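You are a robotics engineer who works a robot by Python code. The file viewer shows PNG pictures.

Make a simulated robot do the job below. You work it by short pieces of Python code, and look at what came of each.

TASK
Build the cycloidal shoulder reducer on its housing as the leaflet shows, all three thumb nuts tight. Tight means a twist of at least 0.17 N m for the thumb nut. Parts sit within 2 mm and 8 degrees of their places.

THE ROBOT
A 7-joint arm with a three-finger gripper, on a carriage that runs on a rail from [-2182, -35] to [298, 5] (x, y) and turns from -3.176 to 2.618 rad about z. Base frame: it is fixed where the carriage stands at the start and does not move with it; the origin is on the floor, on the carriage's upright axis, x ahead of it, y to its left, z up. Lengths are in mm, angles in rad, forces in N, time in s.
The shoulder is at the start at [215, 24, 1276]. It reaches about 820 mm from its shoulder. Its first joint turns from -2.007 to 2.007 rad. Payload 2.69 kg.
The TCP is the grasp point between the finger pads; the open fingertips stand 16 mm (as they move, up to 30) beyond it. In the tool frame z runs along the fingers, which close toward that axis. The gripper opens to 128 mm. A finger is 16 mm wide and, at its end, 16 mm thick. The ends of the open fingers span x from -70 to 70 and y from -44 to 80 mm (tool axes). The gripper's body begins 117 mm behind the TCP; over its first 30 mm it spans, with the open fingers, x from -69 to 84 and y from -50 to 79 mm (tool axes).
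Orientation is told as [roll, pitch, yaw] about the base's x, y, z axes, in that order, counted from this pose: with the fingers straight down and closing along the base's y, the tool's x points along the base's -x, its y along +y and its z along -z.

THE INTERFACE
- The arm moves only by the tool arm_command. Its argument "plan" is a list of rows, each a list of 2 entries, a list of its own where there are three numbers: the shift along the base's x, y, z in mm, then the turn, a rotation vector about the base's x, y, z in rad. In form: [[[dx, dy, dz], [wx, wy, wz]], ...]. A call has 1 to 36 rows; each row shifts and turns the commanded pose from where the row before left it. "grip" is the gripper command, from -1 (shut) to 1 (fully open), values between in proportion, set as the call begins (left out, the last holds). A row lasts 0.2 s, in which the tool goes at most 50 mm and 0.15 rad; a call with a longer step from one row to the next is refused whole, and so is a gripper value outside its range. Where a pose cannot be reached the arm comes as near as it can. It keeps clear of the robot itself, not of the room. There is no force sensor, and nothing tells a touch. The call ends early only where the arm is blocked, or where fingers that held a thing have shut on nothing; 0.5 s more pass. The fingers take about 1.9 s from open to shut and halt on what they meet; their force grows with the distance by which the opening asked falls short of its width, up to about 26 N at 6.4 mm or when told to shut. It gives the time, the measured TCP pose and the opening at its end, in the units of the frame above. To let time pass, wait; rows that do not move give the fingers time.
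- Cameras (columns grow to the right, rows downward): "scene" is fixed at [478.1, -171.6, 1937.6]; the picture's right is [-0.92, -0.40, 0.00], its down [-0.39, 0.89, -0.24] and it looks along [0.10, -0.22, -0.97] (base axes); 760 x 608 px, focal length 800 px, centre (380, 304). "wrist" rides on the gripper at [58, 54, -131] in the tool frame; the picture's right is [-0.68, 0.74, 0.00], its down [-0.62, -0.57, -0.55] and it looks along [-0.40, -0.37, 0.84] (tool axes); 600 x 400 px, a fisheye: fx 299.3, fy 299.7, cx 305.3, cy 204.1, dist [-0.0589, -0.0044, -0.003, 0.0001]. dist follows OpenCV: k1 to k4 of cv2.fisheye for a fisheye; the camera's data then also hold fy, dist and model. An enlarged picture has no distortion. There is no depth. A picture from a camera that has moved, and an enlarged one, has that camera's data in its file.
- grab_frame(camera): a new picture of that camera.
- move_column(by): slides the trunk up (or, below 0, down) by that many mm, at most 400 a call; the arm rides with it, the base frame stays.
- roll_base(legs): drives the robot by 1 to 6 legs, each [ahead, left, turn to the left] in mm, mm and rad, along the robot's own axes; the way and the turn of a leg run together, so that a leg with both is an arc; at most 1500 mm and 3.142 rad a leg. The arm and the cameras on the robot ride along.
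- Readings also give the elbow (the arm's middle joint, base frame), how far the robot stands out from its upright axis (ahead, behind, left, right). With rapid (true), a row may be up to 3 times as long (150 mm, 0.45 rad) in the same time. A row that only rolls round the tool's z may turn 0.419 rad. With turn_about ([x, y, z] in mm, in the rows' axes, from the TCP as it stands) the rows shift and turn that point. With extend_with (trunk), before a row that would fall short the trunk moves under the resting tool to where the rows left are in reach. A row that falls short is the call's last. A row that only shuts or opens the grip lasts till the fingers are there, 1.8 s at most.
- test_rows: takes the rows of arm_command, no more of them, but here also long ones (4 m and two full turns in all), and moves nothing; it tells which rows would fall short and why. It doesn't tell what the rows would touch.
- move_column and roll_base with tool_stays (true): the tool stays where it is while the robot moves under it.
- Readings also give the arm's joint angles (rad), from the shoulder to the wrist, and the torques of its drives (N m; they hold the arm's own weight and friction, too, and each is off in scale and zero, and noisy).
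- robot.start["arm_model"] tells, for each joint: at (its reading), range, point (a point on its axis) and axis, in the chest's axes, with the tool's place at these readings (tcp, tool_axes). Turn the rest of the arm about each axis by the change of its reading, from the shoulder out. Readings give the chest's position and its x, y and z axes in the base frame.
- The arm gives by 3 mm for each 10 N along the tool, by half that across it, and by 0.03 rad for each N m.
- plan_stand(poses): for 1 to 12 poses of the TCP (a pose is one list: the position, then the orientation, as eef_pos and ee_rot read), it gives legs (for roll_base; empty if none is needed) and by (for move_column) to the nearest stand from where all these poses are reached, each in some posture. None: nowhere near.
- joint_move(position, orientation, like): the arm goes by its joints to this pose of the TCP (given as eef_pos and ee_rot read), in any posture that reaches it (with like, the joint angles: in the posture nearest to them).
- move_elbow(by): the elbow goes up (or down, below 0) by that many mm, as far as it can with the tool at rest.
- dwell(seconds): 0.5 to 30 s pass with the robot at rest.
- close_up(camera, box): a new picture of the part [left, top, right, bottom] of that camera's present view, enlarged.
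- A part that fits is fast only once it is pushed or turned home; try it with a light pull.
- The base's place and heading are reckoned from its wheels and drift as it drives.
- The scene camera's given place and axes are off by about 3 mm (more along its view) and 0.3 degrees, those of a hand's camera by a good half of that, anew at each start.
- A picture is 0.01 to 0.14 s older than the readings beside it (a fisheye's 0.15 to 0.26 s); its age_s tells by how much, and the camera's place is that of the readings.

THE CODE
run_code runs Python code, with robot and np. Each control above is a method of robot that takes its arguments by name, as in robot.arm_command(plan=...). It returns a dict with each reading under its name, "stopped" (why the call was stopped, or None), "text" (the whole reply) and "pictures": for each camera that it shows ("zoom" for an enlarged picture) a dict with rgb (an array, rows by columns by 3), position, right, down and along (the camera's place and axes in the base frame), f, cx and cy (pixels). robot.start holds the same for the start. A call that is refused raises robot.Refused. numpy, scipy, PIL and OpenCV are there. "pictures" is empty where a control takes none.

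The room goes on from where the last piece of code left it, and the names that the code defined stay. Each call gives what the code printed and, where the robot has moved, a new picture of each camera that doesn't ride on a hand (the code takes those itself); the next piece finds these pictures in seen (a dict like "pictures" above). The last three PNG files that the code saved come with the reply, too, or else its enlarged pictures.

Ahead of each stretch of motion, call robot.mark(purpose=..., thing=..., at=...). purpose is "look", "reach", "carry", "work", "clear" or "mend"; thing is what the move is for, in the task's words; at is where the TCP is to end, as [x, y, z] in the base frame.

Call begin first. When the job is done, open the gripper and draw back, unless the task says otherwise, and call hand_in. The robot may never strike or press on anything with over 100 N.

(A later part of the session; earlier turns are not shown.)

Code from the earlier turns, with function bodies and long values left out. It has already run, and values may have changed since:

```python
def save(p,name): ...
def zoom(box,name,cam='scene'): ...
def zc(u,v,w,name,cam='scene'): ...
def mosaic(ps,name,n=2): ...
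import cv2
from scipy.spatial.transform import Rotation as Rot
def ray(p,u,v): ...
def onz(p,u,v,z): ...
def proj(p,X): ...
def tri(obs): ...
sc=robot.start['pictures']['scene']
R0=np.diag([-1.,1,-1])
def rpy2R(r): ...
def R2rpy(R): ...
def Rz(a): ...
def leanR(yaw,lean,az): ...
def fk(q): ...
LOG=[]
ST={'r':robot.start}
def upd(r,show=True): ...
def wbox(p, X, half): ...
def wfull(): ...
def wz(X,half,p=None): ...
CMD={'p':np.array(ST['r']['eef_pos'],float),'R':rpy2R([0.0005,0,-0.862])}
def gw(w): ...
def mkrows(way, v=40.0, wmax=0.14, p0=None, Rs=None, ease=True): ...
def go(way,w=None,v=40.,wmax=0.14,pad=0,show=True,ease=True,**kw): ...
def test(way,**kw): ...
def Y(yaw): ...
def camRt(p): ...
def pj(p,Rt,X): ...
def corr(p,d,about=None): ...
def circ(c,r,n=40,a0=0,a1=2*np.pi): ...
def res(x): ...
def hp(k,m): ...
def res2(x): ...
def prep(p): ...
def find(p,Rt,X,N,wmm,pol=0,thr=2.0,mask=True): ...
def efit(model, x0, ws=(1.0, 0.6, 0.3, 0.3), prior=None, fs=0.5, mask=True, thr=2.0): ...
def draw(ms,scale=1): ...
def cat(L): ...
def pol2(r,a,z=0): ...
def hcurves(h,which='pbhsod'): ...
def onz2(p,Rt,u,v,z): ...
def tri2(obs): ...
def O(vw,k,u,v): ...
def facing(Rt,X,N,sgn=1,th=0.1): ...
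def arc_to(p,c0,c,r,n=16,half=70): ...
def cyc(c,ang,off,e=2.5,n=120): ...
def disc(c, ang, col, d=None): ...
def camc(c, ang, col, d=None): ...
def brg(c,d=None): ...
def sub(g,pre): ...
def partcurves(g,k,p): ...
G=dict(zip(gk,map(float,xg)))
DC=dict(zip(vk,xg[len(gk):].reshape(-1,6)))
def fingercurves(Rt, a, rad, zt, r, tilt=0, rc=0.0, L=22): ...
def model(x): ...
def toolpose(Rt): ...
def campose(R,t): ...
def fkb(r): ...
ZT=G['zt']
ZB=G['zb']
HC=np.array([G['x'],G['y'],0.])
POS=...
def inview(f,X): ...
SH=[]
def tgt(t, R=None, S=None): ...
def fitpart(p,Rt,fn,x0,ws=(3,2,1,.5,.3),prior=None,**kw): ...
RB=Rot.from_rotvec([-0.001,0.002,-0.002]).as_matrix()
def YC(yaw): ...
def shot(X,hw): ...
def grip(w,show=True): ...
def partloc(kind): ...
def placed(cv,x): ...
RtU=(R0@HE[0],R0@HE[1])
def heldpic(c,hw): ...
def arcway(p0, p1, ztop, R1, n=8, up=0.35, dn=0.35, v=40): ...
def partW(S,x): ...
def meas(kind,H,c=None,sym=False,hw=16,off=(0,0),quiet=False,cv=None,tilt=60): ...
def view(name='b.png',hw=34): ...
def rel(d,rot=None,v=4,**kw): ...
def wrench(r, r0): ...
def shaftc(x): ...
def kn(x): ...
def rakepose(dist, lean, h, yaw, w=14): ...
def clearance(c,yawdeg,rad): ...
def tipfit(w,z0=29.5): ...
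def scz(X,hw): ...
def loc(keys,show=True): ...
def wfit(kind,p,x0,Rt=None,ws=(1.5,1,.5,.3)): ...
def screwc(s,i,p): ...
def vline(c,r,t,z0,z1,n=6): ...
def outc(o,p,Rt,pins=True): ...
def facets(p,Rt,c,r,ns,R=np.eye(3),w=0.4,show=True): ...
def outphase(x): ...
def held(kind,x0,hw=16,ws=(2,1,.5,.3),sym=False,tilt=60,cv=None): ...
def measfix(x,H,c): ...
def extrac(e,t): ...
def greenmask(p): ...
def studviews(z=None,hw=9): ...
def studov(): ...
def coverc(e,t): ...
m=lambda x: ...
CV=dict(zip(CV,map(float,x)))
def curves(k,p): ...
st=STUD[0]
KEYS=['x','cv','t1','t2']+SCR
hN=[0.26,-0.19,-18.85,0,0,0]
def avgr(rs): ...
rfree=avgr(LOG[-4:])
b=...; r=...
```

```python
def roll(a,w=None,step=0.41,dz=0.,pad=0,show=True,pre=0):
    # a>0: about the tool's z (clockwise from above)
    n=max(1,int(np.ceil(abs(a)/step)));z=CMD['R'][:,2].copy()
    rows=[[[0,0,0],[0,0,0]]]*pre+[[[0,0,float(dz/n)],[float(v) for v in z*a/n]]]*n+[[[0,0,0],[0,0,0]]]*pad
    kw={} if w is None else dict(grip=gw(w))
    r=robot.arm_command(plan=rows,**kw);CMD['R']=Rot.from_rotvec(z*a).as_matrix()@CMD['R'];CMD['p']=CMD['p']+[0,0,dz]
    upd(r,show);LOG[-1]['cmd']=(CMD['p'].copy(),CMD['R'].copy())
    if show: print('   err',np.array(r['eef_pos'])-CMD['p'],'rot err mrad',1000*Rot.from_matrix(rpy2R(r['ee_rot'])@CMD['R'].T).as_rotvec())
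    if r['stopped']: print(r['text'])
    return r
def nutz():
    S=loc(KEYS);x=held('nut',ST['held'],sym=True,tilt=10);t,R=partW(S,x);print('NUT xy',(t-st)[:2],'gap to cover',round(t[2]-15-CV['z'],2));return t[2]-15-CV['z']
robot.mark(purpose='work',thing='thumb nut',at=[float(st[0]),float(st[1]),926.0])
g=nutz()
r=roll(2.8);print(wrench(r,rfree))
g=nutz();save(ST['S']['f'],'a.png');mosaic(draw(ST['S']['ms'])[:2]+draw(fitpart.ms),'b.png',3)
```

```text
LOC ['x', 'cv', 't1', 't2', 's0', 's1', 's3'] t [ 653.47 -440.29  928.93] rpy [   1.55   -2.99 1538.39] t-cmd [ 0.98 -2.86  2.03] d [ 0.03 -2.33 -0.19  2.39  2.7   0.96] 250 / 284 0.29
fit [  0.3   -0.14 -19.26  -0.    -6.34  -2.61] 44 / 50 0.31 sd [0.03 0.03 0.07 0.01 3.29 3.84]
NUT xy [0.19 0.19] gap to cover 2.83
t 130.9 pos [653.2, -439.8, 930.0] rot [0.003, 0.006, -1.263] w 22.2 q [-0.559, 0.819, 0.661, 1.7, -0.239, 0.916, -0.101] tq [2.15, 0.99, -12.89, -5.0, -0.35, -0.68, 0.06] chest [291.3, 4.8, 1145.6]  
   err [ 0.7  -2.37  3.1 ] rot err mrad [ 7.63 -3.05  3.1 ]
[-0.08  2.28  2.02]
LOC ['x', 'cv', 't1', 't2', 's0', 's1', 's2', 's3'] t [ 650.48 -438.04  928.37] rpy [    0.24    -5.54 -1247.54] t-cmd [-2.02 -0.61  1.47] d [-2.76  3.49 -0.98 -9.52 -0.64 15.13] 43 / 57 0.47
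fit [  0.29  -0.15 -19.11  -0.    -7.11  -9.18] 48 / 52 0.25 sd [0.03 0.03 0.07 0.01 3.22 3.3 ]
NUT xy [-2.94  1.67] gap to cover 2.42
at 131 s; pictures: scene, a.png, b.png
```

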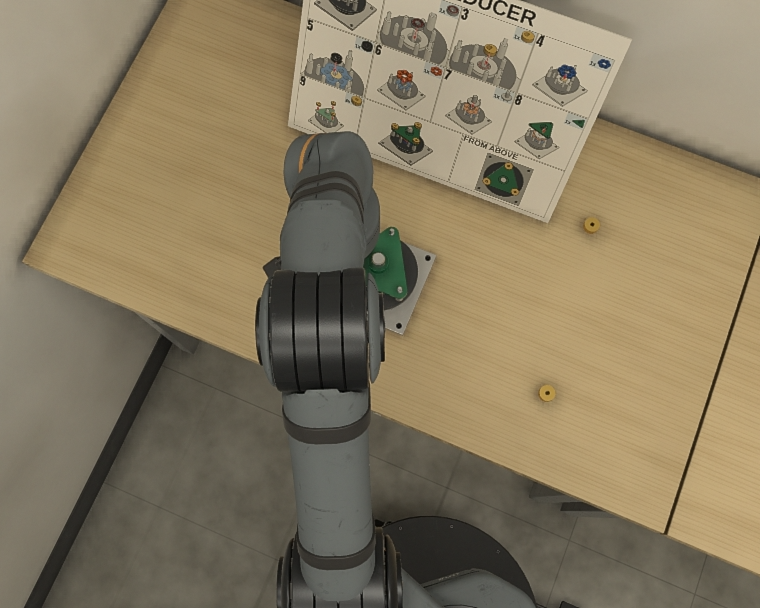

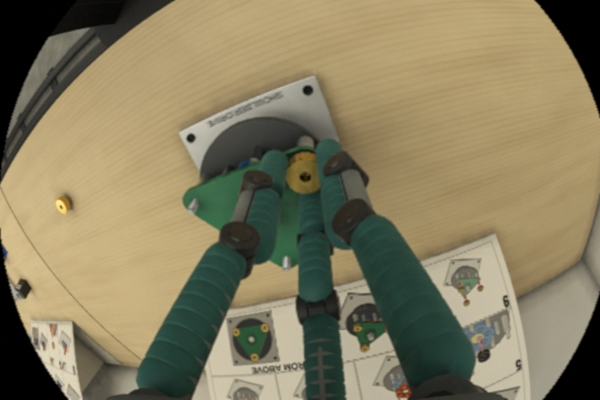

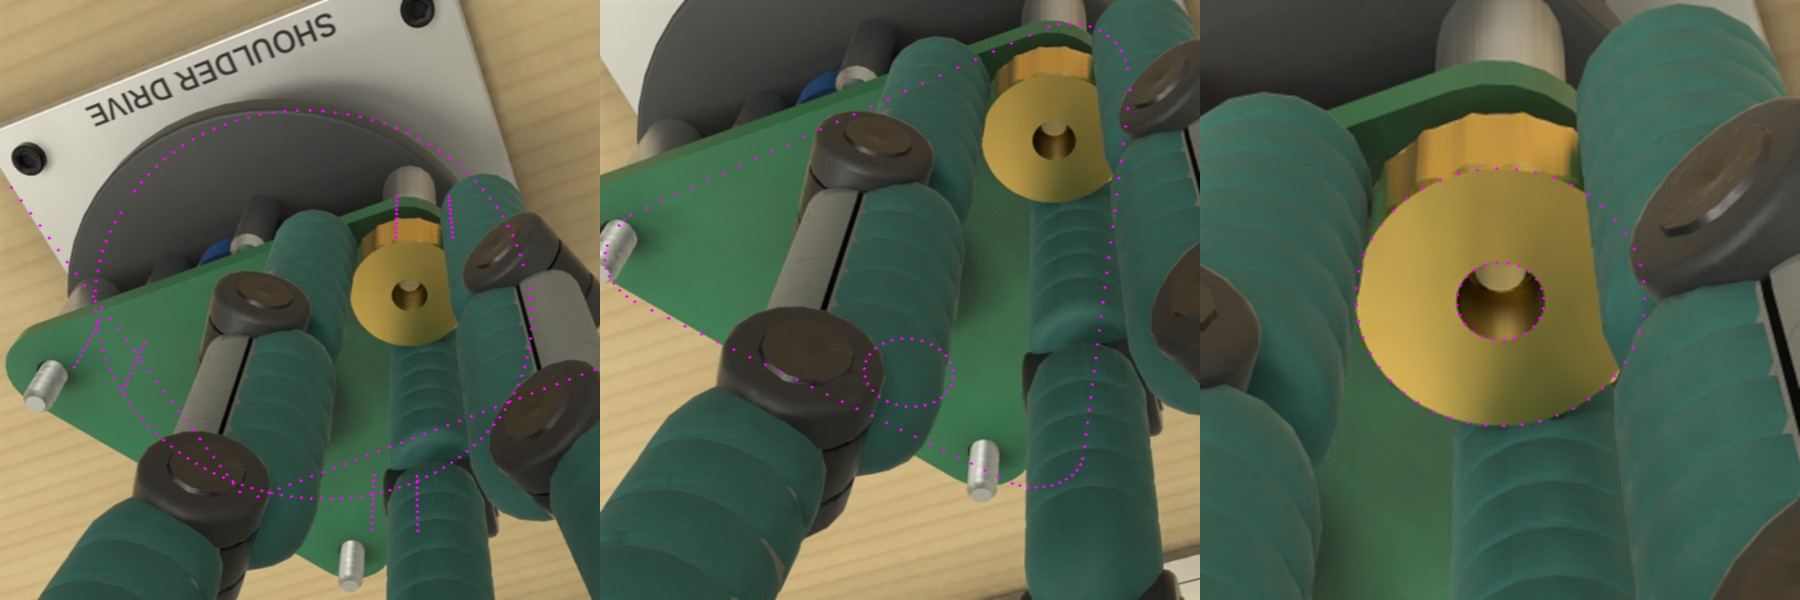

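```python
def loc(keys,show=True,hint=None):
    f=wfull();ps={k:wz(*POS[k],f) for k in keys if inview(f,POS[k][0])}
    cv={k:curves(k,p) for k,p in ps.items()}
    def model(x):
        Rt=corr(f,x);return [(ps[k],Rt,*c) for k in ps for c in cv[k]]
    d0=np.array([0,-1.5,0.3,1,-1,1.5]);pr=lambda x:(x-d0)/[1.5,1.5,1.5,3,3,3];starts=[d0]
    S0=ST['S'];Rc,tc=camRt(f)
    def add(R,t):
        Rp,tp=campose(R,t);starts.append(np.r_[tp-tc,1000*Rot.from_matrix(Rp@Rc.T).as_rotvec()])
    if np.linalg.norm(S0['cmd'][0]-CMD['p'])<40: add(S0['R']@S0['cmd'][1].T@CMD['R'],S0['t']+CMD['p']-S0['cmd'][0])
    add(RB.T@rpy2R(ST['r']['ee_rot']),np.array(ST['r']['eef_pos'])+[1.0,-.5,-1.5])
    if hint is not None: add(RB.T@rpy2R(ST['r']['ee_rot']),np.array(hint))
    best=None
    for s0 in starts:
      for wide in (1,0):
        x=efit(model,s0,ws=(3,2),prior=pr,fs=6.0) if wide else s0
        x=efit(model,x,ws=(1.2,),prior=pr,fs=2.0);x=efit(model,x,ws=(.6,.4),prior=pr,fs=1.0)
        if best is None or efit.info['inl']>best[1]['inl']: best=(x,dict(efit.info))
    x,info=best
    Rt=corr(f,x);R,t=toolpose(Rt);S=dict(f=f,ps=ps,Rt=Rt,R=R,t=t,ms=model(x),r=LOG[-1],cmd=(CMD['p'].copy(),CMD['R'].copy()),info=info);SH.append(S);ST['S']=S
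    if len(SH)>6: SH[-7].pop('ps',None);SH[-7].pop('ms',None)
    if show: print('LOC',list(ps),'t',t,'rpy',1000*R2rpy(R),'t-cmd',t-CMD['p'],'d',x,info['inl'],'/',info['n'],info['med'])
    return S
def nutU(free=False):
    x0=np.array(ST['held'],float);p=heldpic(x0,15);cv=partloc('nut')
    m=lambda x:[(p,RtU,*c) for c in placed(cv,x)]
    x=efit(m,x0,ws=(2.5,1.5,1,.5,.3),fs=1,prior=lambda x:np.r_[x[3]/.01,x[4:]/6,(x[:2]-[.25,-.2])/(3 if free else .1)]);nutU.p=p;nutU.ms=m(x);return x
def depth(x,d0):
    p=heldpic(x,5);b=np.radians(137+180)
    m=lambda d:[(p,RtU,*circ(x[:3]+[d[1],d[2],0],G['nrh'],40),0),(p,RtU,*circ(x[:3]+[d[1],d[2],-d[0]],G['rs'],20,b-1.0,b+1.0),-1)]
    d=efit(m,[d0,0,0],ws=(.6,.3,.2),fs=1.5,thr=.7,mask=False);depth.ms=m(d);depth.p=p
    print('nut in hand',x[:3],'stud tip below nut top',round(d[0],2),'-> gap',round(d[0]-(CV['z']+15-G['zs']),2),efit.info['inl']);return d[0]
x=nutU();dd=depth(x,5.0);m0=depth.ms
r=roll(2.9);print(wrench(r,rfree));print([l for l in r['text'].split('\n') if 'allow' in l])
x=nutU();dd=depth(x,dd-0.45)
S=loc(KEYS+['nutB','nutC'],hint=st+[0,0,928]);print(partW(S,x)[0]-st-[0,0,CV['z']+15])
mosaic(draw(m0)+draw(depth.ms)+draw(S['ms'])[:1],'b.png',3)
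```

```text
nut in hand [  0.23  -0.09 -18.94] stud tip below nut top 5.41 -> gap 2.83 60
t 133.1 pos [654.1, -439.8, 929.7] rot [0.001, 0.004, 2.115] w 22.2 q [-0.876, 1.201, 0.782, 1.449, -0.286, 1.066, 2.695] tq [2.24, 1.78, -13.5, -4.63, -0.88, -0.47, -0.01] chest [293.9, 6.1, 1144.9]  
   err [ 1.6  -2.37  2.8 ] rot err mrad [-2.94 -3.22 -2.07]
[ 2.23  1.59 -0.11]
["joints allow a turn about the tool's z of: [0.349, -5.934]"]
nut in hand [  0.25  -0.19 -18.79] stud tip below nut top 4.99 -> gap 2.42 59
LOC ['x', 'cv', 't1', 't2', 's0', 's1', 's2', 's3'] t [ 653.35 -440.3   927.67] rpy [  -2.51   -1.76 2122.23] t-cmd [ 0.86 -2.87  0.77] d [ 0.5  -3.89 -0.    5.11  0.6   5.76] 222 / 269 0.47
[-0.    0.2   2.04]
at 133 s; pictures: scene, b.png
```

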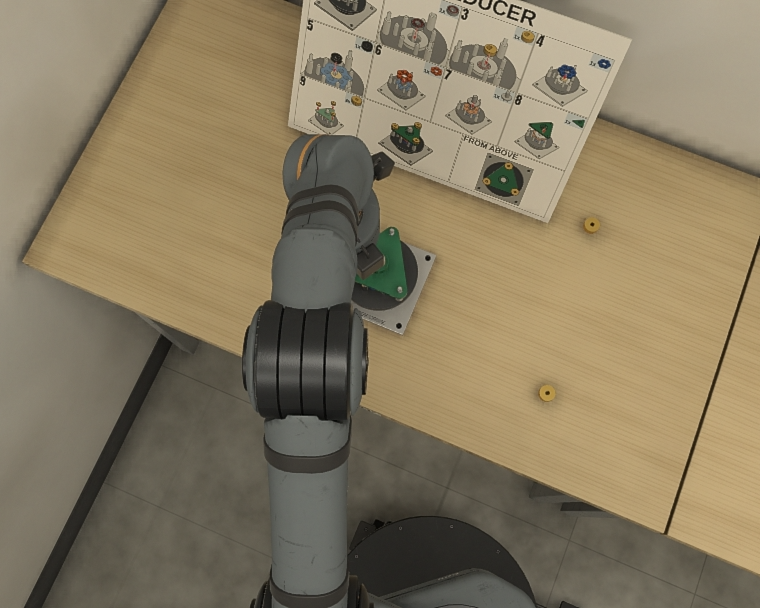

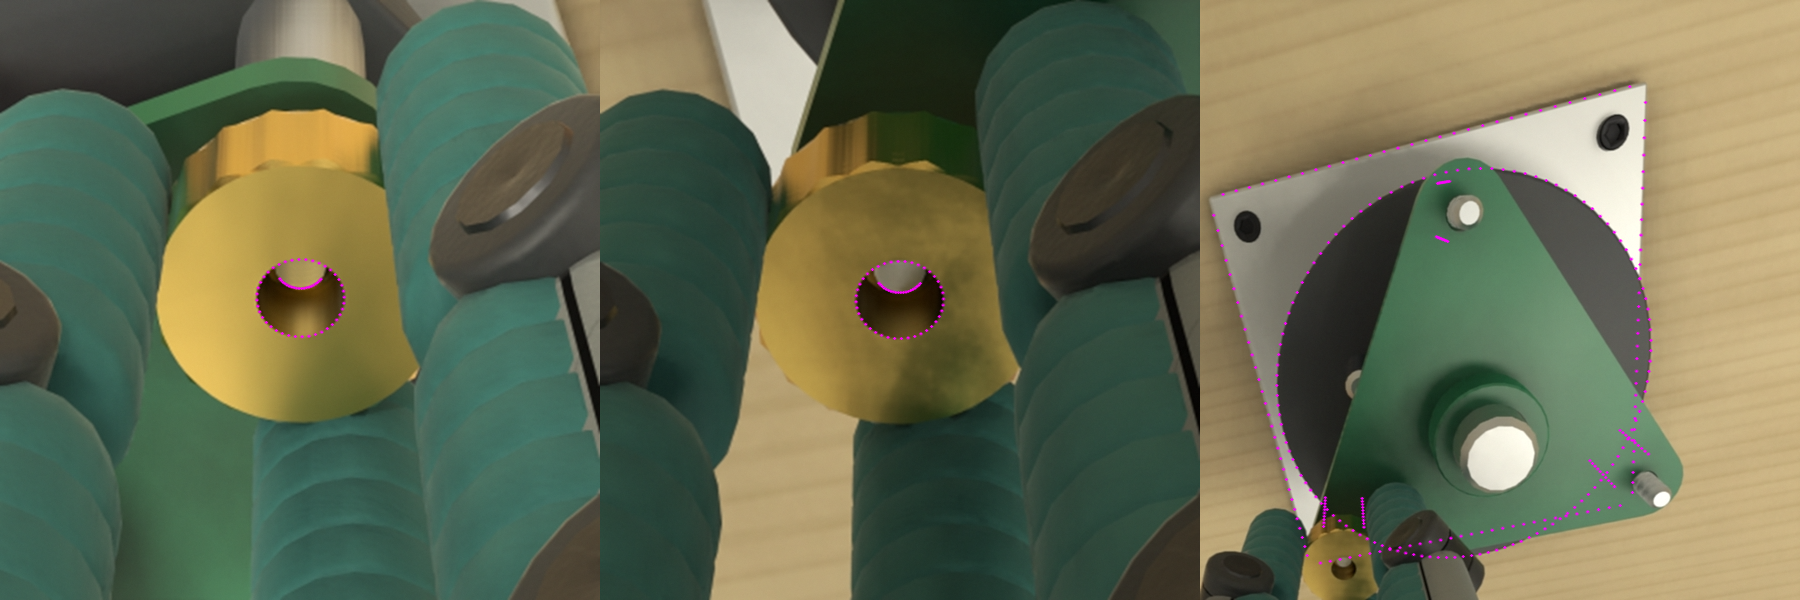

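```python
def allow(r): return eval([l for l in r['text'].split('\n') if 'allow' in l][0].split('of:')[1])
r=roll(-5.7,w=30,pre=1);print(allow(r))
x=nutU(True);dd=depth(x,dd)
S=loc(KEYS,hint=st+[0,0,927]);print(S['t']-st,partW(S,x)[0]-st-[0,0,CV['z']+15])
e=(S['t']+S['R']@R0@[0.25,-0.2,-19]-st)[:2];print(e)
mosaic(draw(depth.ms)+draw(S['ms'])[:1],'b.png',2)
```

```text
t 136.7 pos [652.0, -441.2, 928.9] rot [0.001, 0.004, 1.536] w 30.9 q [-0.227, 0.372, 0.585, 1.874, -0.209, 0.794, -2.747] tq [1.24, 0.69, -12.77, -5.02, -0.14, -0.06, -0.08] chest [292.6, 5.5, 1145.6]  
   err [-0.5  -3.77  2.  ] rot err mrad [-2.96 -0.86  2.11]
[6.109, -0.349]
nut in hand [  0.77  -0.26 -16.48] stud tip below nut top 4.93 -> gap 2.36 60
LOC ['x', 'cv', 't1', 't2', 's0', 's1', 's3'] t [ 652.72 -439.84  923.85] rpy [   9.16    2.2  1526.5 ] t-cmd [ 0.23 -2.41 -3.05] d [ 0.12 -1.26 -0.96 -0.59  8.06 -9.72] 39 / 74 0.92
[ -0.68   0.3  923.85] [-0.54  1.03  0.53]
[-0.65  0.5 ]
at 137 s; pictures: scene, b.png
```

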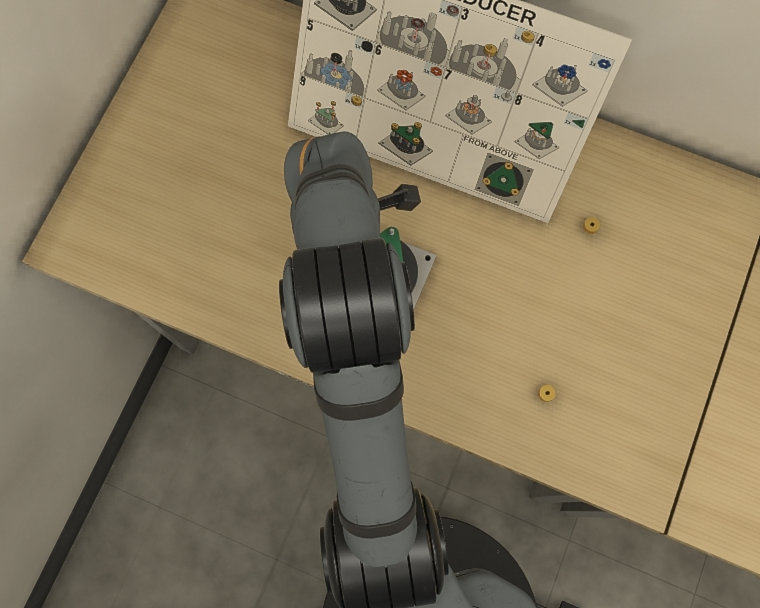

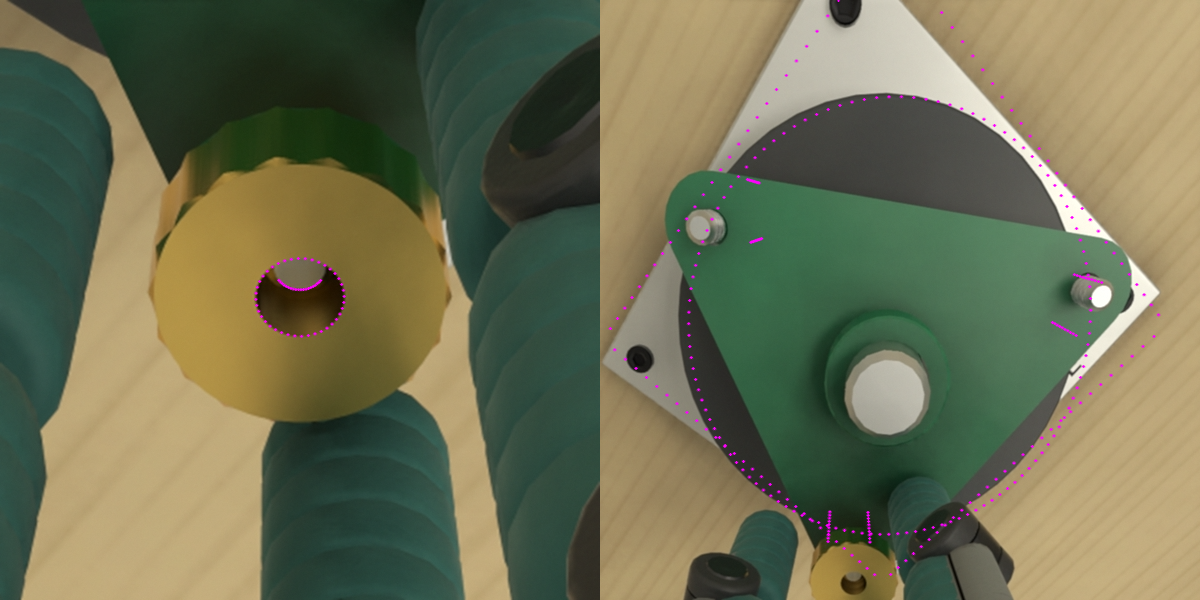

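```python
ST['held']=np.array([0.25,-0.2,-17,0,0,0])
def knurl(x,p=None):
    # phase of the knurl in the hand frame, from the lower outline
    p=p or nutU.p;b=np.radians(137);X,N=circ(x[:3]+[0,0,-9.7],11.25,240,b-0.9,b+0.9);a=np.arctan2(N[:,1],N[:,0])%(2*np.pi)
    e,n,ok,s_=find(p,RtU,X,N,0.9,0,thr=.8);dr=((e-pj(p,RtU,X))*n).sum(1)/s_;ok&=abs(dr-np.median(dr[ok]))<0.5;o=[]
    for k in (16,18,20,22,24):
        A=np.stack([np.ones(len(a)),np.cos(a),np.sin(a),np.cos(k*a),np.sin(k*a)],1)[ok];q=np.linalg.lstsq(A,dr[ok],rcond=None)[0]
        o.append((round(float(np.hypot(*q[-2:])),3),k,round(float(np.degrees(np.arctan2(q[-1],q[-2]))/k),1)))
    o.sort(reverse=True);print('knurl',o[:2]);return o[0]
r=roll(5.8,w=17,pre=1,pad=1);print(wrench(r,rfree),allow(r))
x=nutU();ST['held']=x;dd=depth(x,dd-0.9);knurl(x)
S=loc(KEYS,hint=st+[0,0,926]);print(partW(S,x)[0]-st-[0,0,CV['z']+15])
mosaic(draw(depth.ms)+draw(S['ms'])[:1],'b.png',2)
```

```text
t 140.8 pos [652.9, -440.6, 926.5] rot [0.001, -0.001, 2.013] w 22.0 q [-0.866, 1.187, 0.784, 1.457, -0.284, 1.056, 2.801] tq [2.29, 0.98, -17.11, -5.96, -0.56, -0.27, 0.03] chest [293.3, 5.5, 1145.7]  
   err [ 0.4  -3.17 -0.4 ] rot err mrad [ 1.47 -0.67 -4.08]
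[ 1.34  0.83 -8.21] [0.175, -6.109]
nut in hand [  0.3   -0.25 -16.69] stud tip below nut top 4.06 -> gap 1.49 58
knurl [(0.094, 18, -0.7), (0.091, 16, 2.3)]
LOC ['x', 'cv', 't1', 't2', 's0', 's1', 's3'] t [ 654.34 -441.8   923.74] rpy [   5.05   -0.14 1999.65] t-cmd [ 1.85 -4.37 -3.16] d [  1.29  -4.06   0.57  -3.9    2.34 -18.3 ] 44 / 75 0.66
[ 0.96 -1.33  0.21]
at 141 s; pictures: scene, b.png
```

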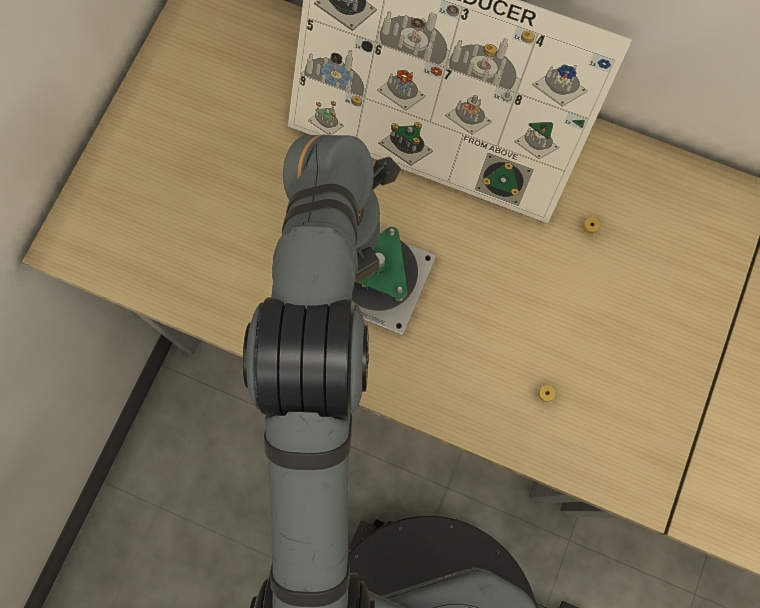

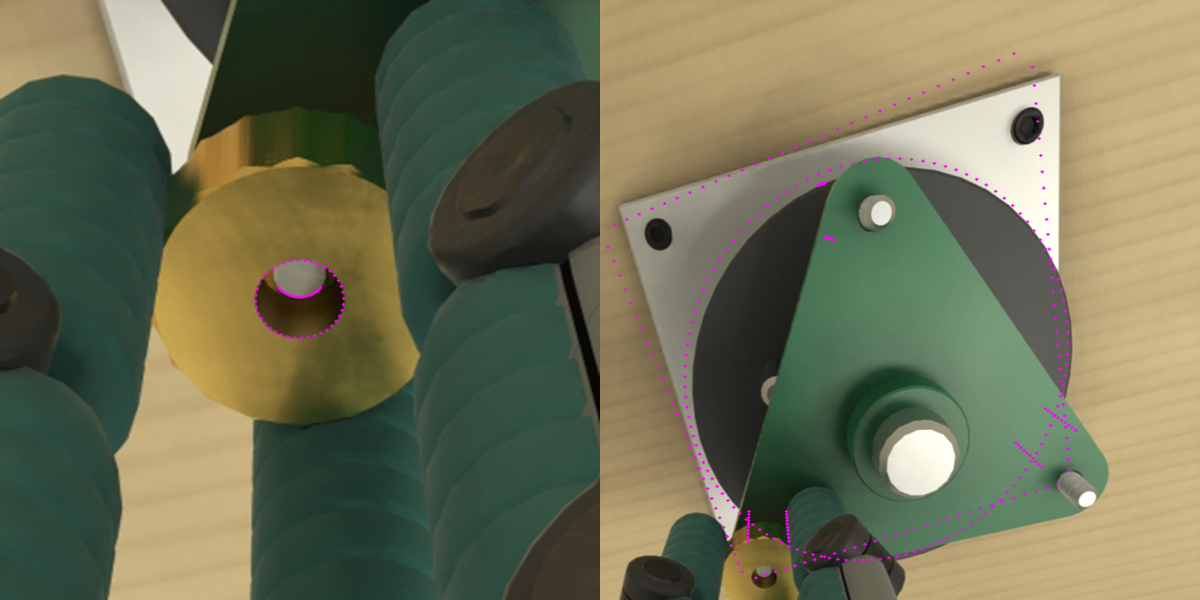

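```python
r=roll(-5.8,w=30,pre=1)
r=roll(5.8,w=18.5,pre=1,pad=1);print(wrench(r,rfree),allow(r))
x=nutU();ST['held']=x;dd=depth(x,dd-0.9);knurl(x)
mosaic(draw(depth.ms)+[nutU.p],'b.png',2)
```

```text
t 144.7 pos [651.6, -440.4, 928.2] rot [0.005, 0.003, 1.538] w 30.5 q [-0.232, 0.377, 0.583, 1.874, -0.218, 0.794, -2.742] tq [1.6, 1.04, -13.47, -4.1, -0.11, -0.06, -0.06] chest [293.0, 5.5, 1146.0]  
   err [-0.9  -2.97  1.3 ] rot err mrad [-1.82  3.1   4.1 ]
t 148.7 pos [650.6, -440.1, 927.3] rot [0.002, 0.0, 2.013] w 21.7 q [-0.871, 1.194, 0.782, 1.457, -0.286, 1.056, 2.805] tq [3.45, 2.25, -16.61, -6.17, -0.94, -0.23, 0.02] chest [294.3, 4.6, 1144.4]  
   err [-1.9  -2.67  0.4 ] rot err mrad [ 0.13 -0.2  -4.08]
[ 3.32  1.03 -8.51] [0.175, -6.109]
nut in hand [  0.2   -0.2  -17.73] stud tip below nut top 3.1 -> gap 0.53 58
knurl [(0.131, 18, 6.5), (0.094, 20, 2.8)]
at 149 s; pictures: scene, b.png
```

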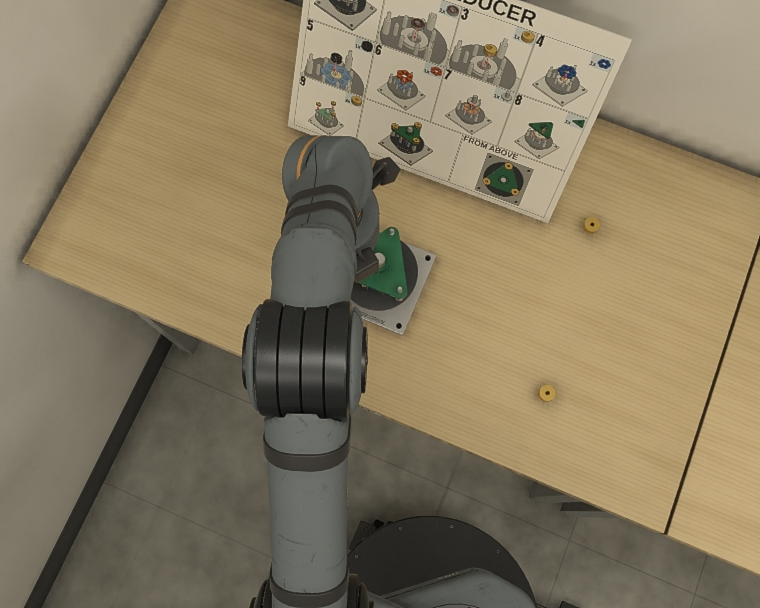

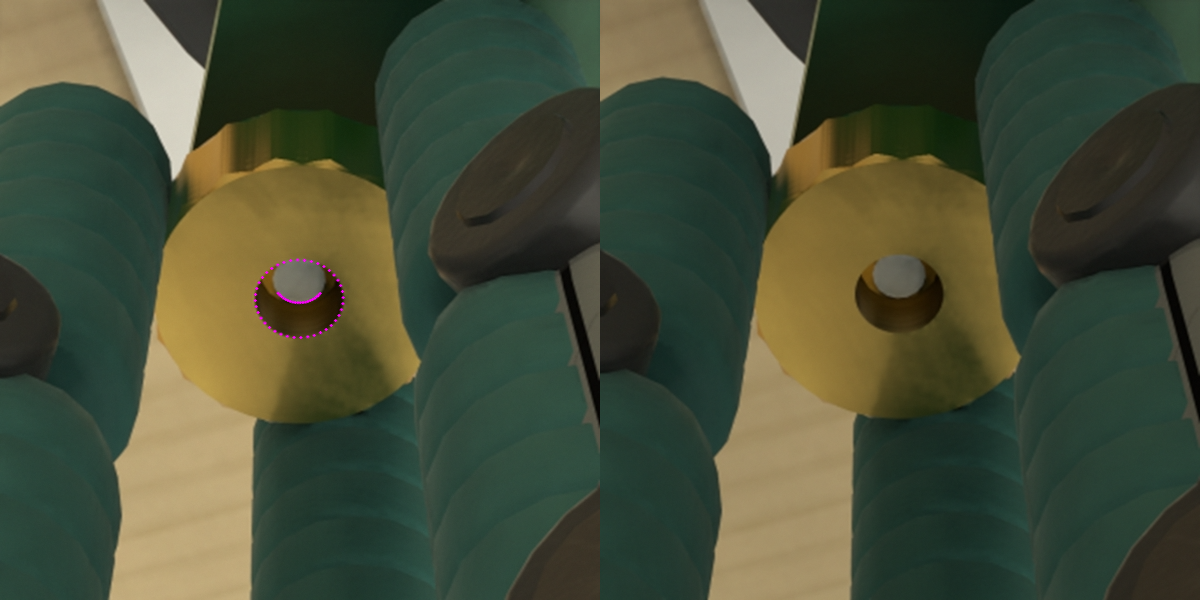

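```python
r=roll(-4.5,w=30,pre=1)
r=roll(1.2,w=17.5,pre=1,pad=1);tot=1.2
x=nutU();ST['held']=x;dd=depth(x,dd-0.2);knurl(x);ims=[nutU.p]
while tot<4.3 and abs(r['joint torques'][6])<0.2:
    r=roll(0.4,pad=1);tot+=0.4;print('total',tot)
    x=nutU();dd=depth(x,dd-0.05);knurl(x);ims.append(nutU.p)
mosaic(ims[-3:],'b.png',3)
```

```text
t 152.0 pos [650.3, -439.9, 927.6] rot [0.001, 0.006, 0.234] w 30.5 q [-0.429, 0.646, 0.628, 1.787, -0.23, 0.85, -1.527] tq [0.97, 0.46, -13.55, -5.06, -0.18, -0.15, -0.01] chest [293.9, 5.9, 1146.2]  
   err [-2.2  -2.47  0.7 ] rot err mrad [0.58 4.07 0.1 ]
t 153.7 pos [650.6, -440.1, 927.3] rot [-0.002, 0.0, -0.967] w 22.9 q [-0.553, 0.81, 0.658, 1.724, -0.234, 0.883, -0.382] tq [1.25, 0.58, -14.9, -4.07, -0.09, 0.39, -0.03] chest [293.8, 4.1, 1147.0]  
   err [-1.9  -2.67  0.4 ] rot err mrad [-0.14 -0.36 -0.89]
nut in hand [  0.21  -0.15 -17.89] stud tip below nut top 2.92 -> gap 0.35 58
knurl [(0.111, 18, 7.5), (0.075, 20, 2.9)]
t 154.7 pos [650.7, -440.1, 927.3] rot [-0.002, -0.001, -1.364] w 22.9 q [-0.588, 0.855, 0.672, 1.696, -0.239, 0.902, -0.002] tq [1.23, 0.44, -16.91, -5.88, -0.15, -0.06, 0.06] chest [293.7, 4.2, 1147.0]  
   err [-1.8  -2.67  0.4 ] rot err mrad [-0.39 -0.25  2.11]
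total 1.6
nut in hand [  0.2   -0.14 -17.9 ] stud tip below nut top 2.84 -> gap 0.27 53
knurl [(0.117, 18, 7.6), (0.077, 20, 3.1)]
t 155.4 pos [650.7, -440.0, 927.7] rot [-0.001, 0.001, -1.766] w 22.9 q [-0.66, 0.944, 0.693, 1.644, -0.248, 0.939, 0.372] tq [0.85, 1.43, -16.73, -5.13, -0.22, 0.3, 0.07] chest [292.5, 3.6, 1145.4]  
   err [-1.8  -2.57  0.8 ] rot err mrad [ 2.17 -1.21  0.11]
total 2.0
nut in hand [  0.34  -0.01 -18.08] stud tip below nut top 2.84 -> gap 0.27 57
knurl [(0.114, 18, -7.4), (0.08, 16, -3.3)]
t 156.1 pos [651.5, -438.8, 928.8] rot [0.001, 0.001, -2.159] w 22.9 q [-0.693, 0.984, 0.703, 1.62, -0.253, 0.956, 0.752] tq [0.71, 0.97, -15.69, -3.9, 0.19, 0.55, 0.32] chest [292.3, 3.8, 1145.5]  
   err [-1.   -1.37  1.9 ] rot err mrad [ 1.28 -3.39  7.11]
total 2.4
nut in hand [  0.19  -0.12 -19.18] stud tip below nut top 2.85 -> gap 0.28 58
knurl [(0.113, 18, -7.2), (0.079, 16, -3.4)]
at 156 s; pictures: scene, b.png
```

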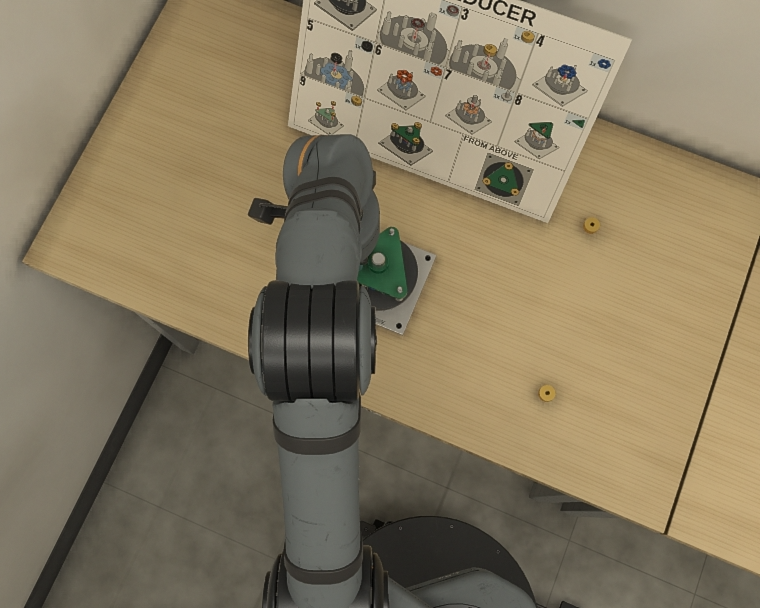

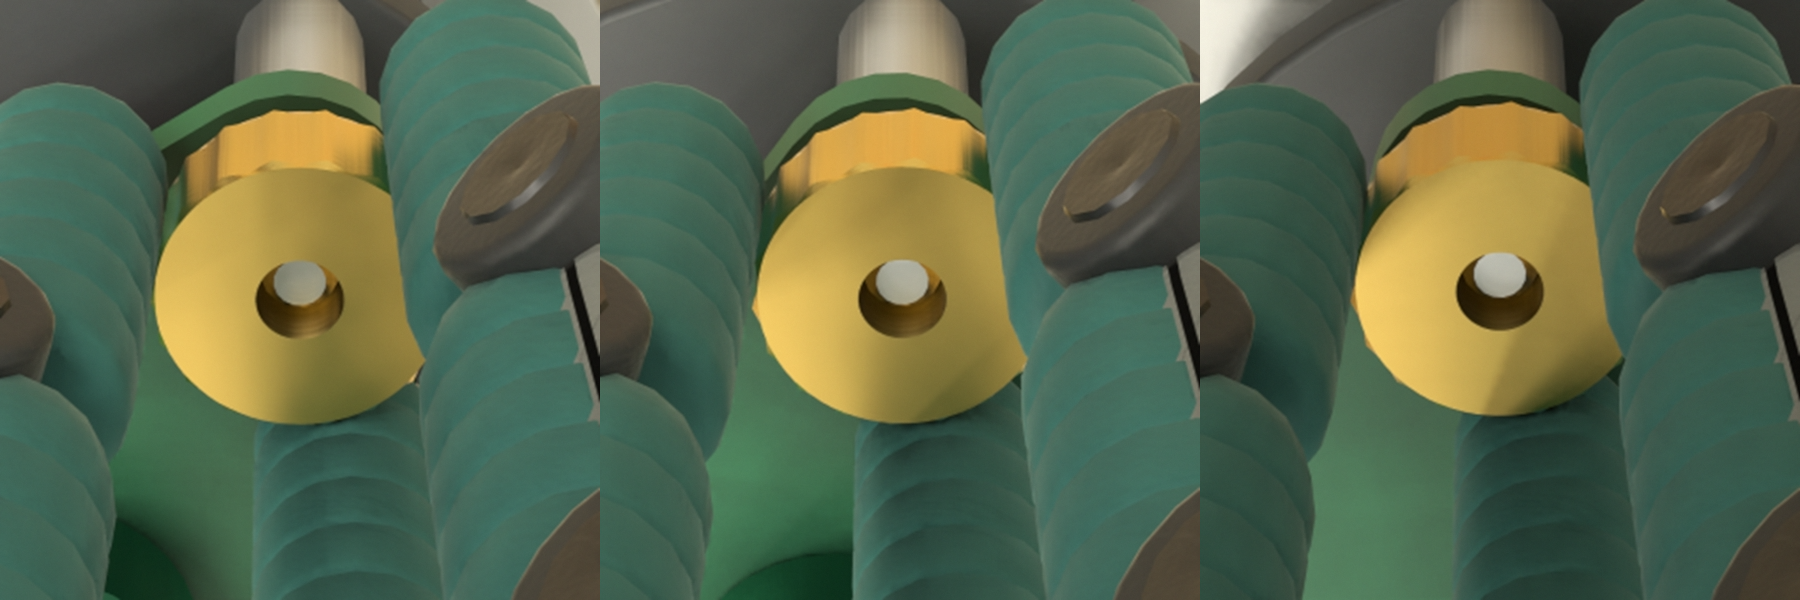

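```python
r=roll(0.2,w=14,pre=1,step=0.1)
x=nutU();dd=depth(x,dd);knurl(x)
S=loc(KEYS+['nutB','nutC'],hint=st+[0,0,926]);print(partW(S,x)[0]-st-[0,0,CV['z']+15])
mosaic(draw(depth.ms)+draw(S['ms'])[:1],'b.png',2)
```

```text
t 157.2 pos [651.5, -438.8, 928.8] rot [0.001, -0.003, -2.356] w 22.9 q [-0.71, 1.004, 0.71, 1.606, -0.257, 0.962, 0.944] tq [1.53, 1.0, -15.97, -5.43, 0.19, -0.05, 0.36] chest [292.2, 4.1, 1145.5]  
   err [-1.   -1.37  1.9 ] rot err mrad [-1.81 -0.57 10.11]
nut in hand [  0.18  -0.14 -19.33] stud tip below nut top 2.85 -> gap 0.27 58
knurl [(0.106, 18, -2.9), (0.083, 16, 0.8)]
LOC ['x', 'cv', 't1', 't2', 's0', 's1', 's2', 's3', 'nutB', 'nutC'] t [ 653.5  -440.05  926.24] rpy [    2.16    -3.71 -2328.03] t-cmd [ 1.   -2.62 -0.66] d [ 2.54 -0.01  0.71 -1.69 -0.82 24.4 ] 233 / 252 0.27
[-0.15 -0.03  0.08]
at 157 s; pictures: scene, b.png
```

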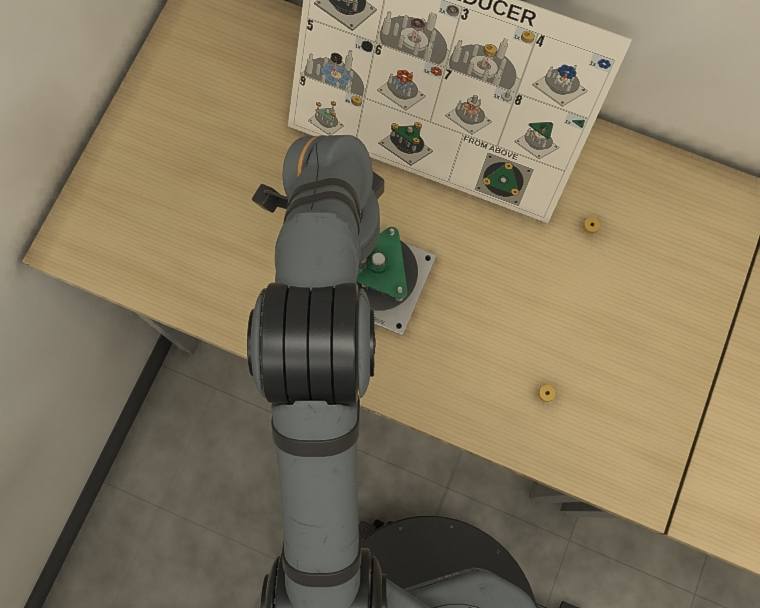

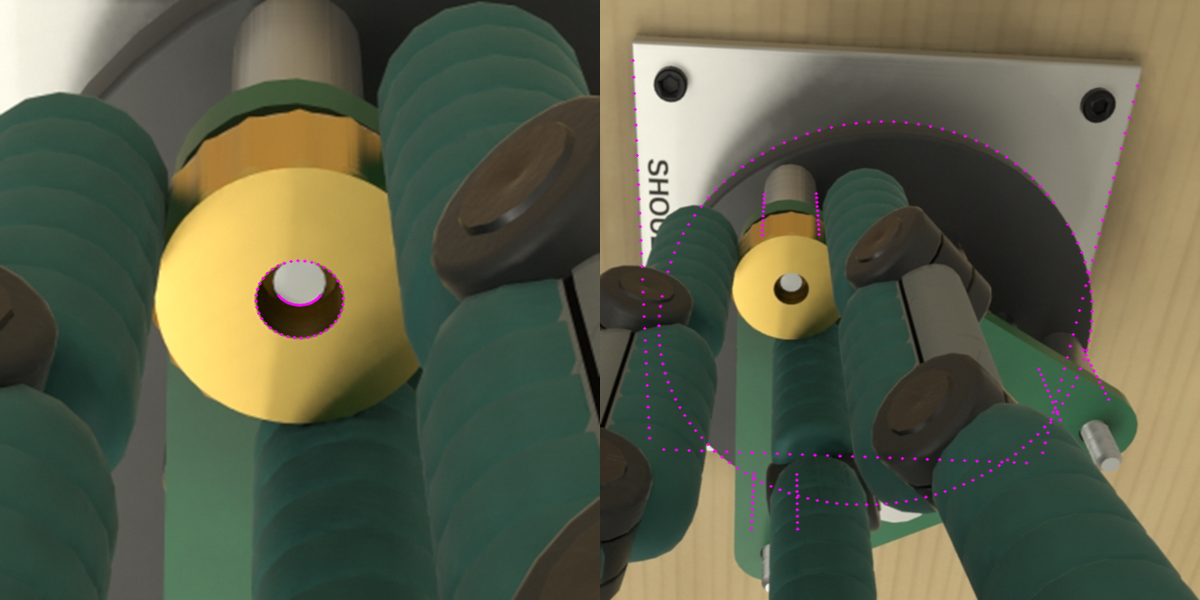

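```python
RtS=corr(sc,DC['S'])
for yawd,uvs in [(-135,[(265,195),(252,193),(378,187)]),(115.3,[(385,172),(400,172),(370,265),(380,275)])]:
    for uv in uvs:
        X=onz2(sc,RtS,*uv,1060)-st;print(yawd,uv,'r',np.hypot(*X[:2]).round(),'az-yaw',((np.degrees(np.arctan2(X[1],X[0]))-yawd)%360).round())
lb=onz2(sc,RtS,548,222,ZT);lt=np.array([421+2.5,-799+1,1072]);c=np.array([G['Cx'],G['Cy'],ZT])
for z in (830,860,900,940,970,1000,1030,1070):
    e=lb+(lt-lb)*(z-lb[2])/(lt[2]-lb[2])-c;print(z,np.hypot(*e[:2]).round(),np.degrees(np.arctan2(e[1],e[0])).round())
ps_,_=scz([400,-700,850],120);save(ps_,'a.png')
```

```text
-135 (265, 195) r 94.0 az-yaw 135.0
-135 (252, 193) r 109.0 az-yaw 137.0
-135 (378, 187) r 68.0 az-yaw 24.0
115.3 (385, 172) r 88.0 az-yaw 139.0
115.3 (400, 172) r 100.0 az-yaw 131.0
115.3 (370, 265) r 61.0 az-yaw 38.0
115.3 (380, 275) r 78.0 az-yaw 39.0
830 61.0 9.0
860 62.0 -8.0
900 70.0 -28.0
940 84.0 -42.0
970 97.0 -49.0
1000 112.0 -55.0
1030 127.0 -59.0
1070 148.0 -64.0
at 157 s; pictures: a.png
```

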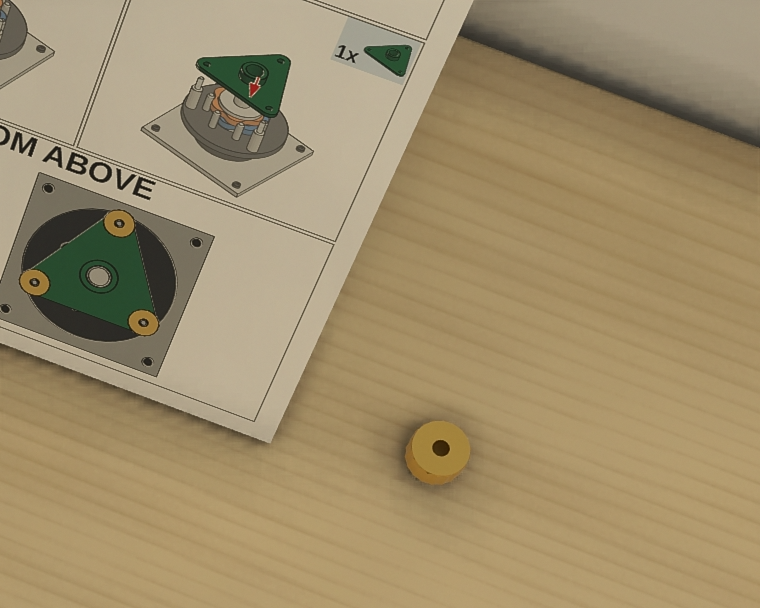

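```python
robot.mark(purpose='clear',thing='thumb nut',at=[float(st[0]),float(st[1]),955.0])
def release(w,dz=28):
    rows,p,R=mkrows([(CMD['p']+[0,0,dz],None)],14)
    r=robot.arm_command(plan=[[[0,0,0],[0,0,0]]]+rows,grip=gw(w));CMD['p']=p;upd(r);LOG[-1]['cmd']=(CMD['p'].copy(),CMD['R'].copy());return r
release(31)
yg=np.radians(-40)
robot.mark(purpose='reach',thing='thumb nut',at=[float(c[0]),float(c[1]),ZT+34.5])
o=np.array([0.0,3.5,2.5])
way=[([645,-442,972],YC(-2.3),25),([520,-505,975],YC(-1.55)),([395,-590,955],YC(-0.85)),([359,-650,925],YC(yg)),(c+[0,0,80]+o,None,28),(c+[0,0,52]+o,None,13)]
test(way+[(c+[0,0,34]+o,None)])
r=go(way,w=37,v=42,pad=1)
S=loc(['nutC']);print(S['t']-c)
ps_,RtS=scz(HC+[0,0,ZB+27],62)
save(S['f'],'a.png');mosaic(draw(S['ms'])[:1]+[cv2.resize(ps_['rgb'],(750,600))],'b.png',2)
```

```text
t 159.1 pos [651.6, -440.4, 955.0] rot [0.0, 0.0, -2.364] w 30.7 q [-0.689, 0.981, 0.651, 1.593, -0.284, 1.049, 0.934] tq [1.86, 0.43, -14.56, -5.21, -0.15, -0.11, -0.03] chest [293.9, 5.3, 1146.2]  
every row is in reach
t 162.9 pos [358.6, -663.7, 873.2] rot [0.001, 0.003, -0.7] w 37.2 q [0.241, 0.559, 1.082, 1.059, -0.325, 1.175, -1.281] tq [1.01, 1.16, -18.09, -4.85, -0.09, -0.11, 0.02] chest [294.0, 5.4, 1146.6]  
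   cmd [ 357.9  -660.22  872.21] err [ 0.7  -3.48  0.99] rot err mrad [ 3.7  -0.35  0.13]
LOC ['nutC'] t [ 358.37 -665.09  874.99] rpy [  -1.19    1.4  -697.48] t-cmd [ 0.47 -4.87  2.78] d [-1.29 -0.85  3.48 -0.86 -0.73  1.12] 48 / 51 0.2
[ 0.47 -1.37 57.28]
at 163 s; pictures: scene, a.png, b.png
```

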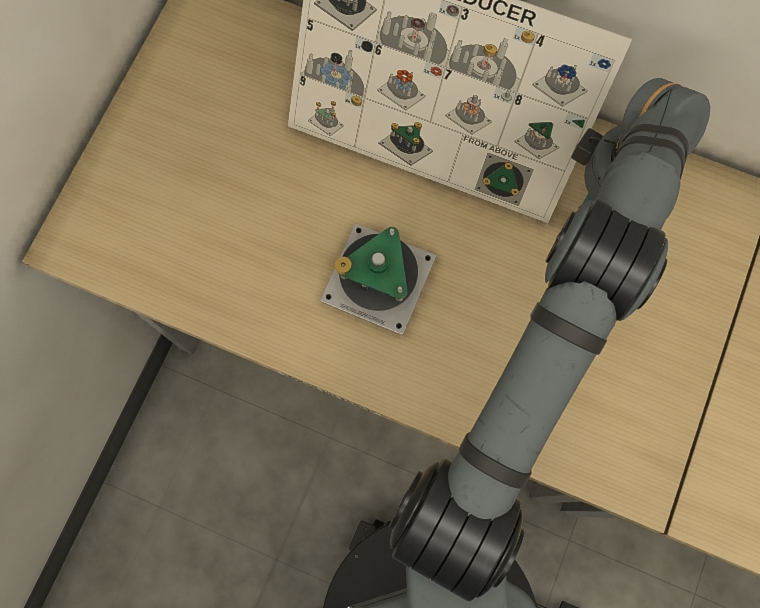

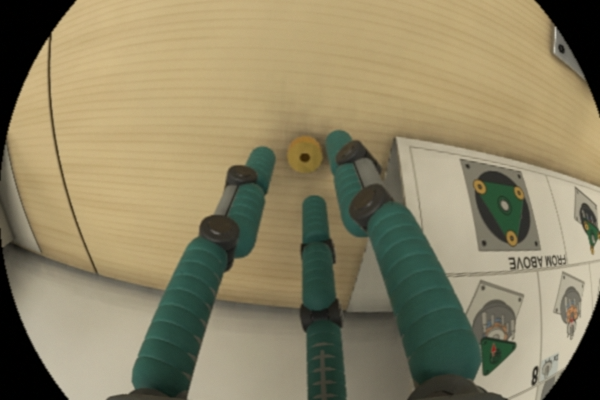

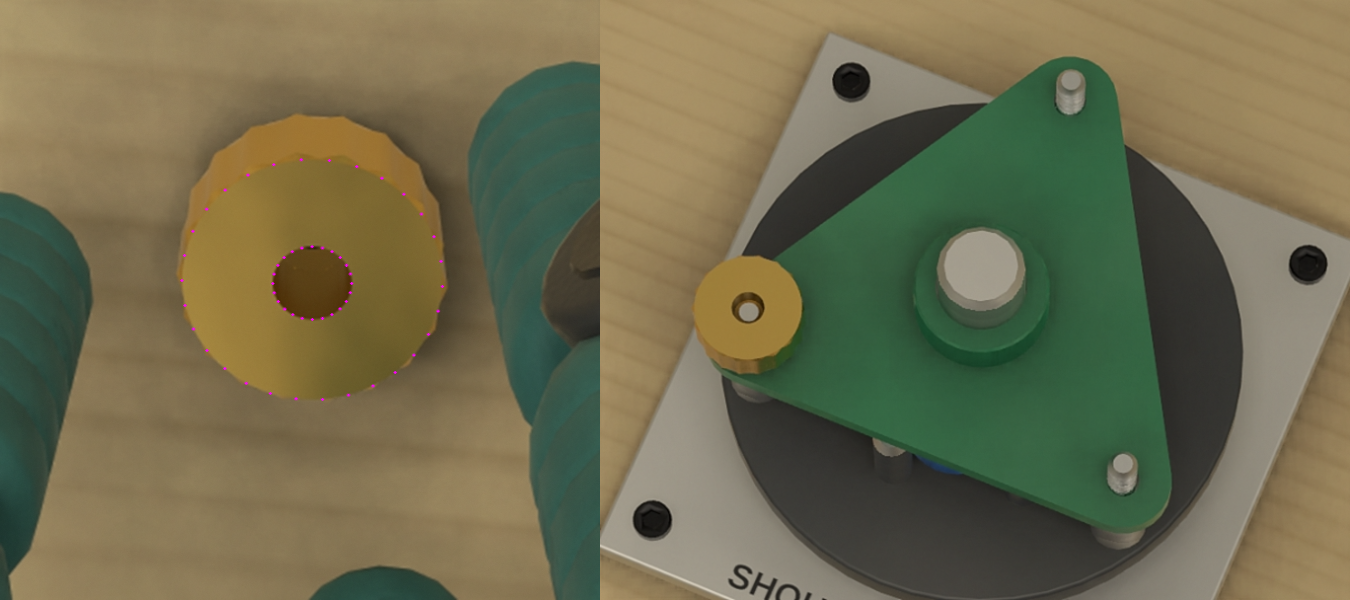

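```python
m=lambda x:[(ps_,RtS,*c_) for c_ in coverc(dict(zip(CV,x)),RtS[1])]
x0=np.array(list(CV.values()));x=efit(m,x0,ws=(1,.6,.4),fs=1,prior=lambda x:(x-x0)/[5,5,5,.01,.01,5,5,.01],mask=False);CV=dict(zip(CV,map(float,x)));print(x-x0)
rel([-0.4,0.3,-18.7],v=7,pad=1)
S=loc(['nutC']);print(S['t']-c)
if 32.5<S['t'][2]-ZT<37.5 and np.linalg.norm((S['t']-c)[:2])<3:
    r=grip(17)
    hn=held('nut',[0.25,-0.22,ZT+15-S['t'][2],0,0,0],sym=True)
    mosaic(draw(fitpart.ms),'b.png',1)
```

```text
[-0.25 -0.01  0.32  0.    0.    0.   -0.    0.  ]
t 164.0 pos [357.3, -662.0, 853.8] rot [0.001, 0.003, -0.7] w 37.2 q [0.236, 0.567, 1.121, 1.061, -0.309, 1.126, -1.267] tq [1.5, 0.32, -18.16, -5.55, -0.09, -0.04, -0.05] chest [293.7, 5.3, 1146.6]  
   cmd [ 357.5  -659.92  853.51] err [-0.2  -2.08  0.29] rot err mrad [ 3.7  -0.35  0.13]
LOC ['nutC'] t [ 359.5  -663.23  854.81] rpy [   1.22   -0.9  -698.32] t-cmd [ 2.   -3.31  1.3 ] d [ 1.38  0.56  3.1  -1.19 -2.2   2.02] 48 / 51 0.24
[ 1.6   0.49 37.1 ]
t 165.2 pos [357.5, -662.0, 854.2] rot [0.001, 0.003, -0.7] w 21.8 q [0.237, 0.567, 1.121, 1.061, -0.309, 1.126, -1.267] tq [1.29, 0.6, -17.86, -5.57, -0.18, 0.01, -0.04] chest [293.8, 5.4, 1146.6]  
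fit [  0.27  -0.19 -19.98   0.     0.15  -3.83] 46 / 50 0.28 sd [0.03 0.03 0.07 0.01 3.37 3.74]
at 165 s; pictures: scene, b.png
```

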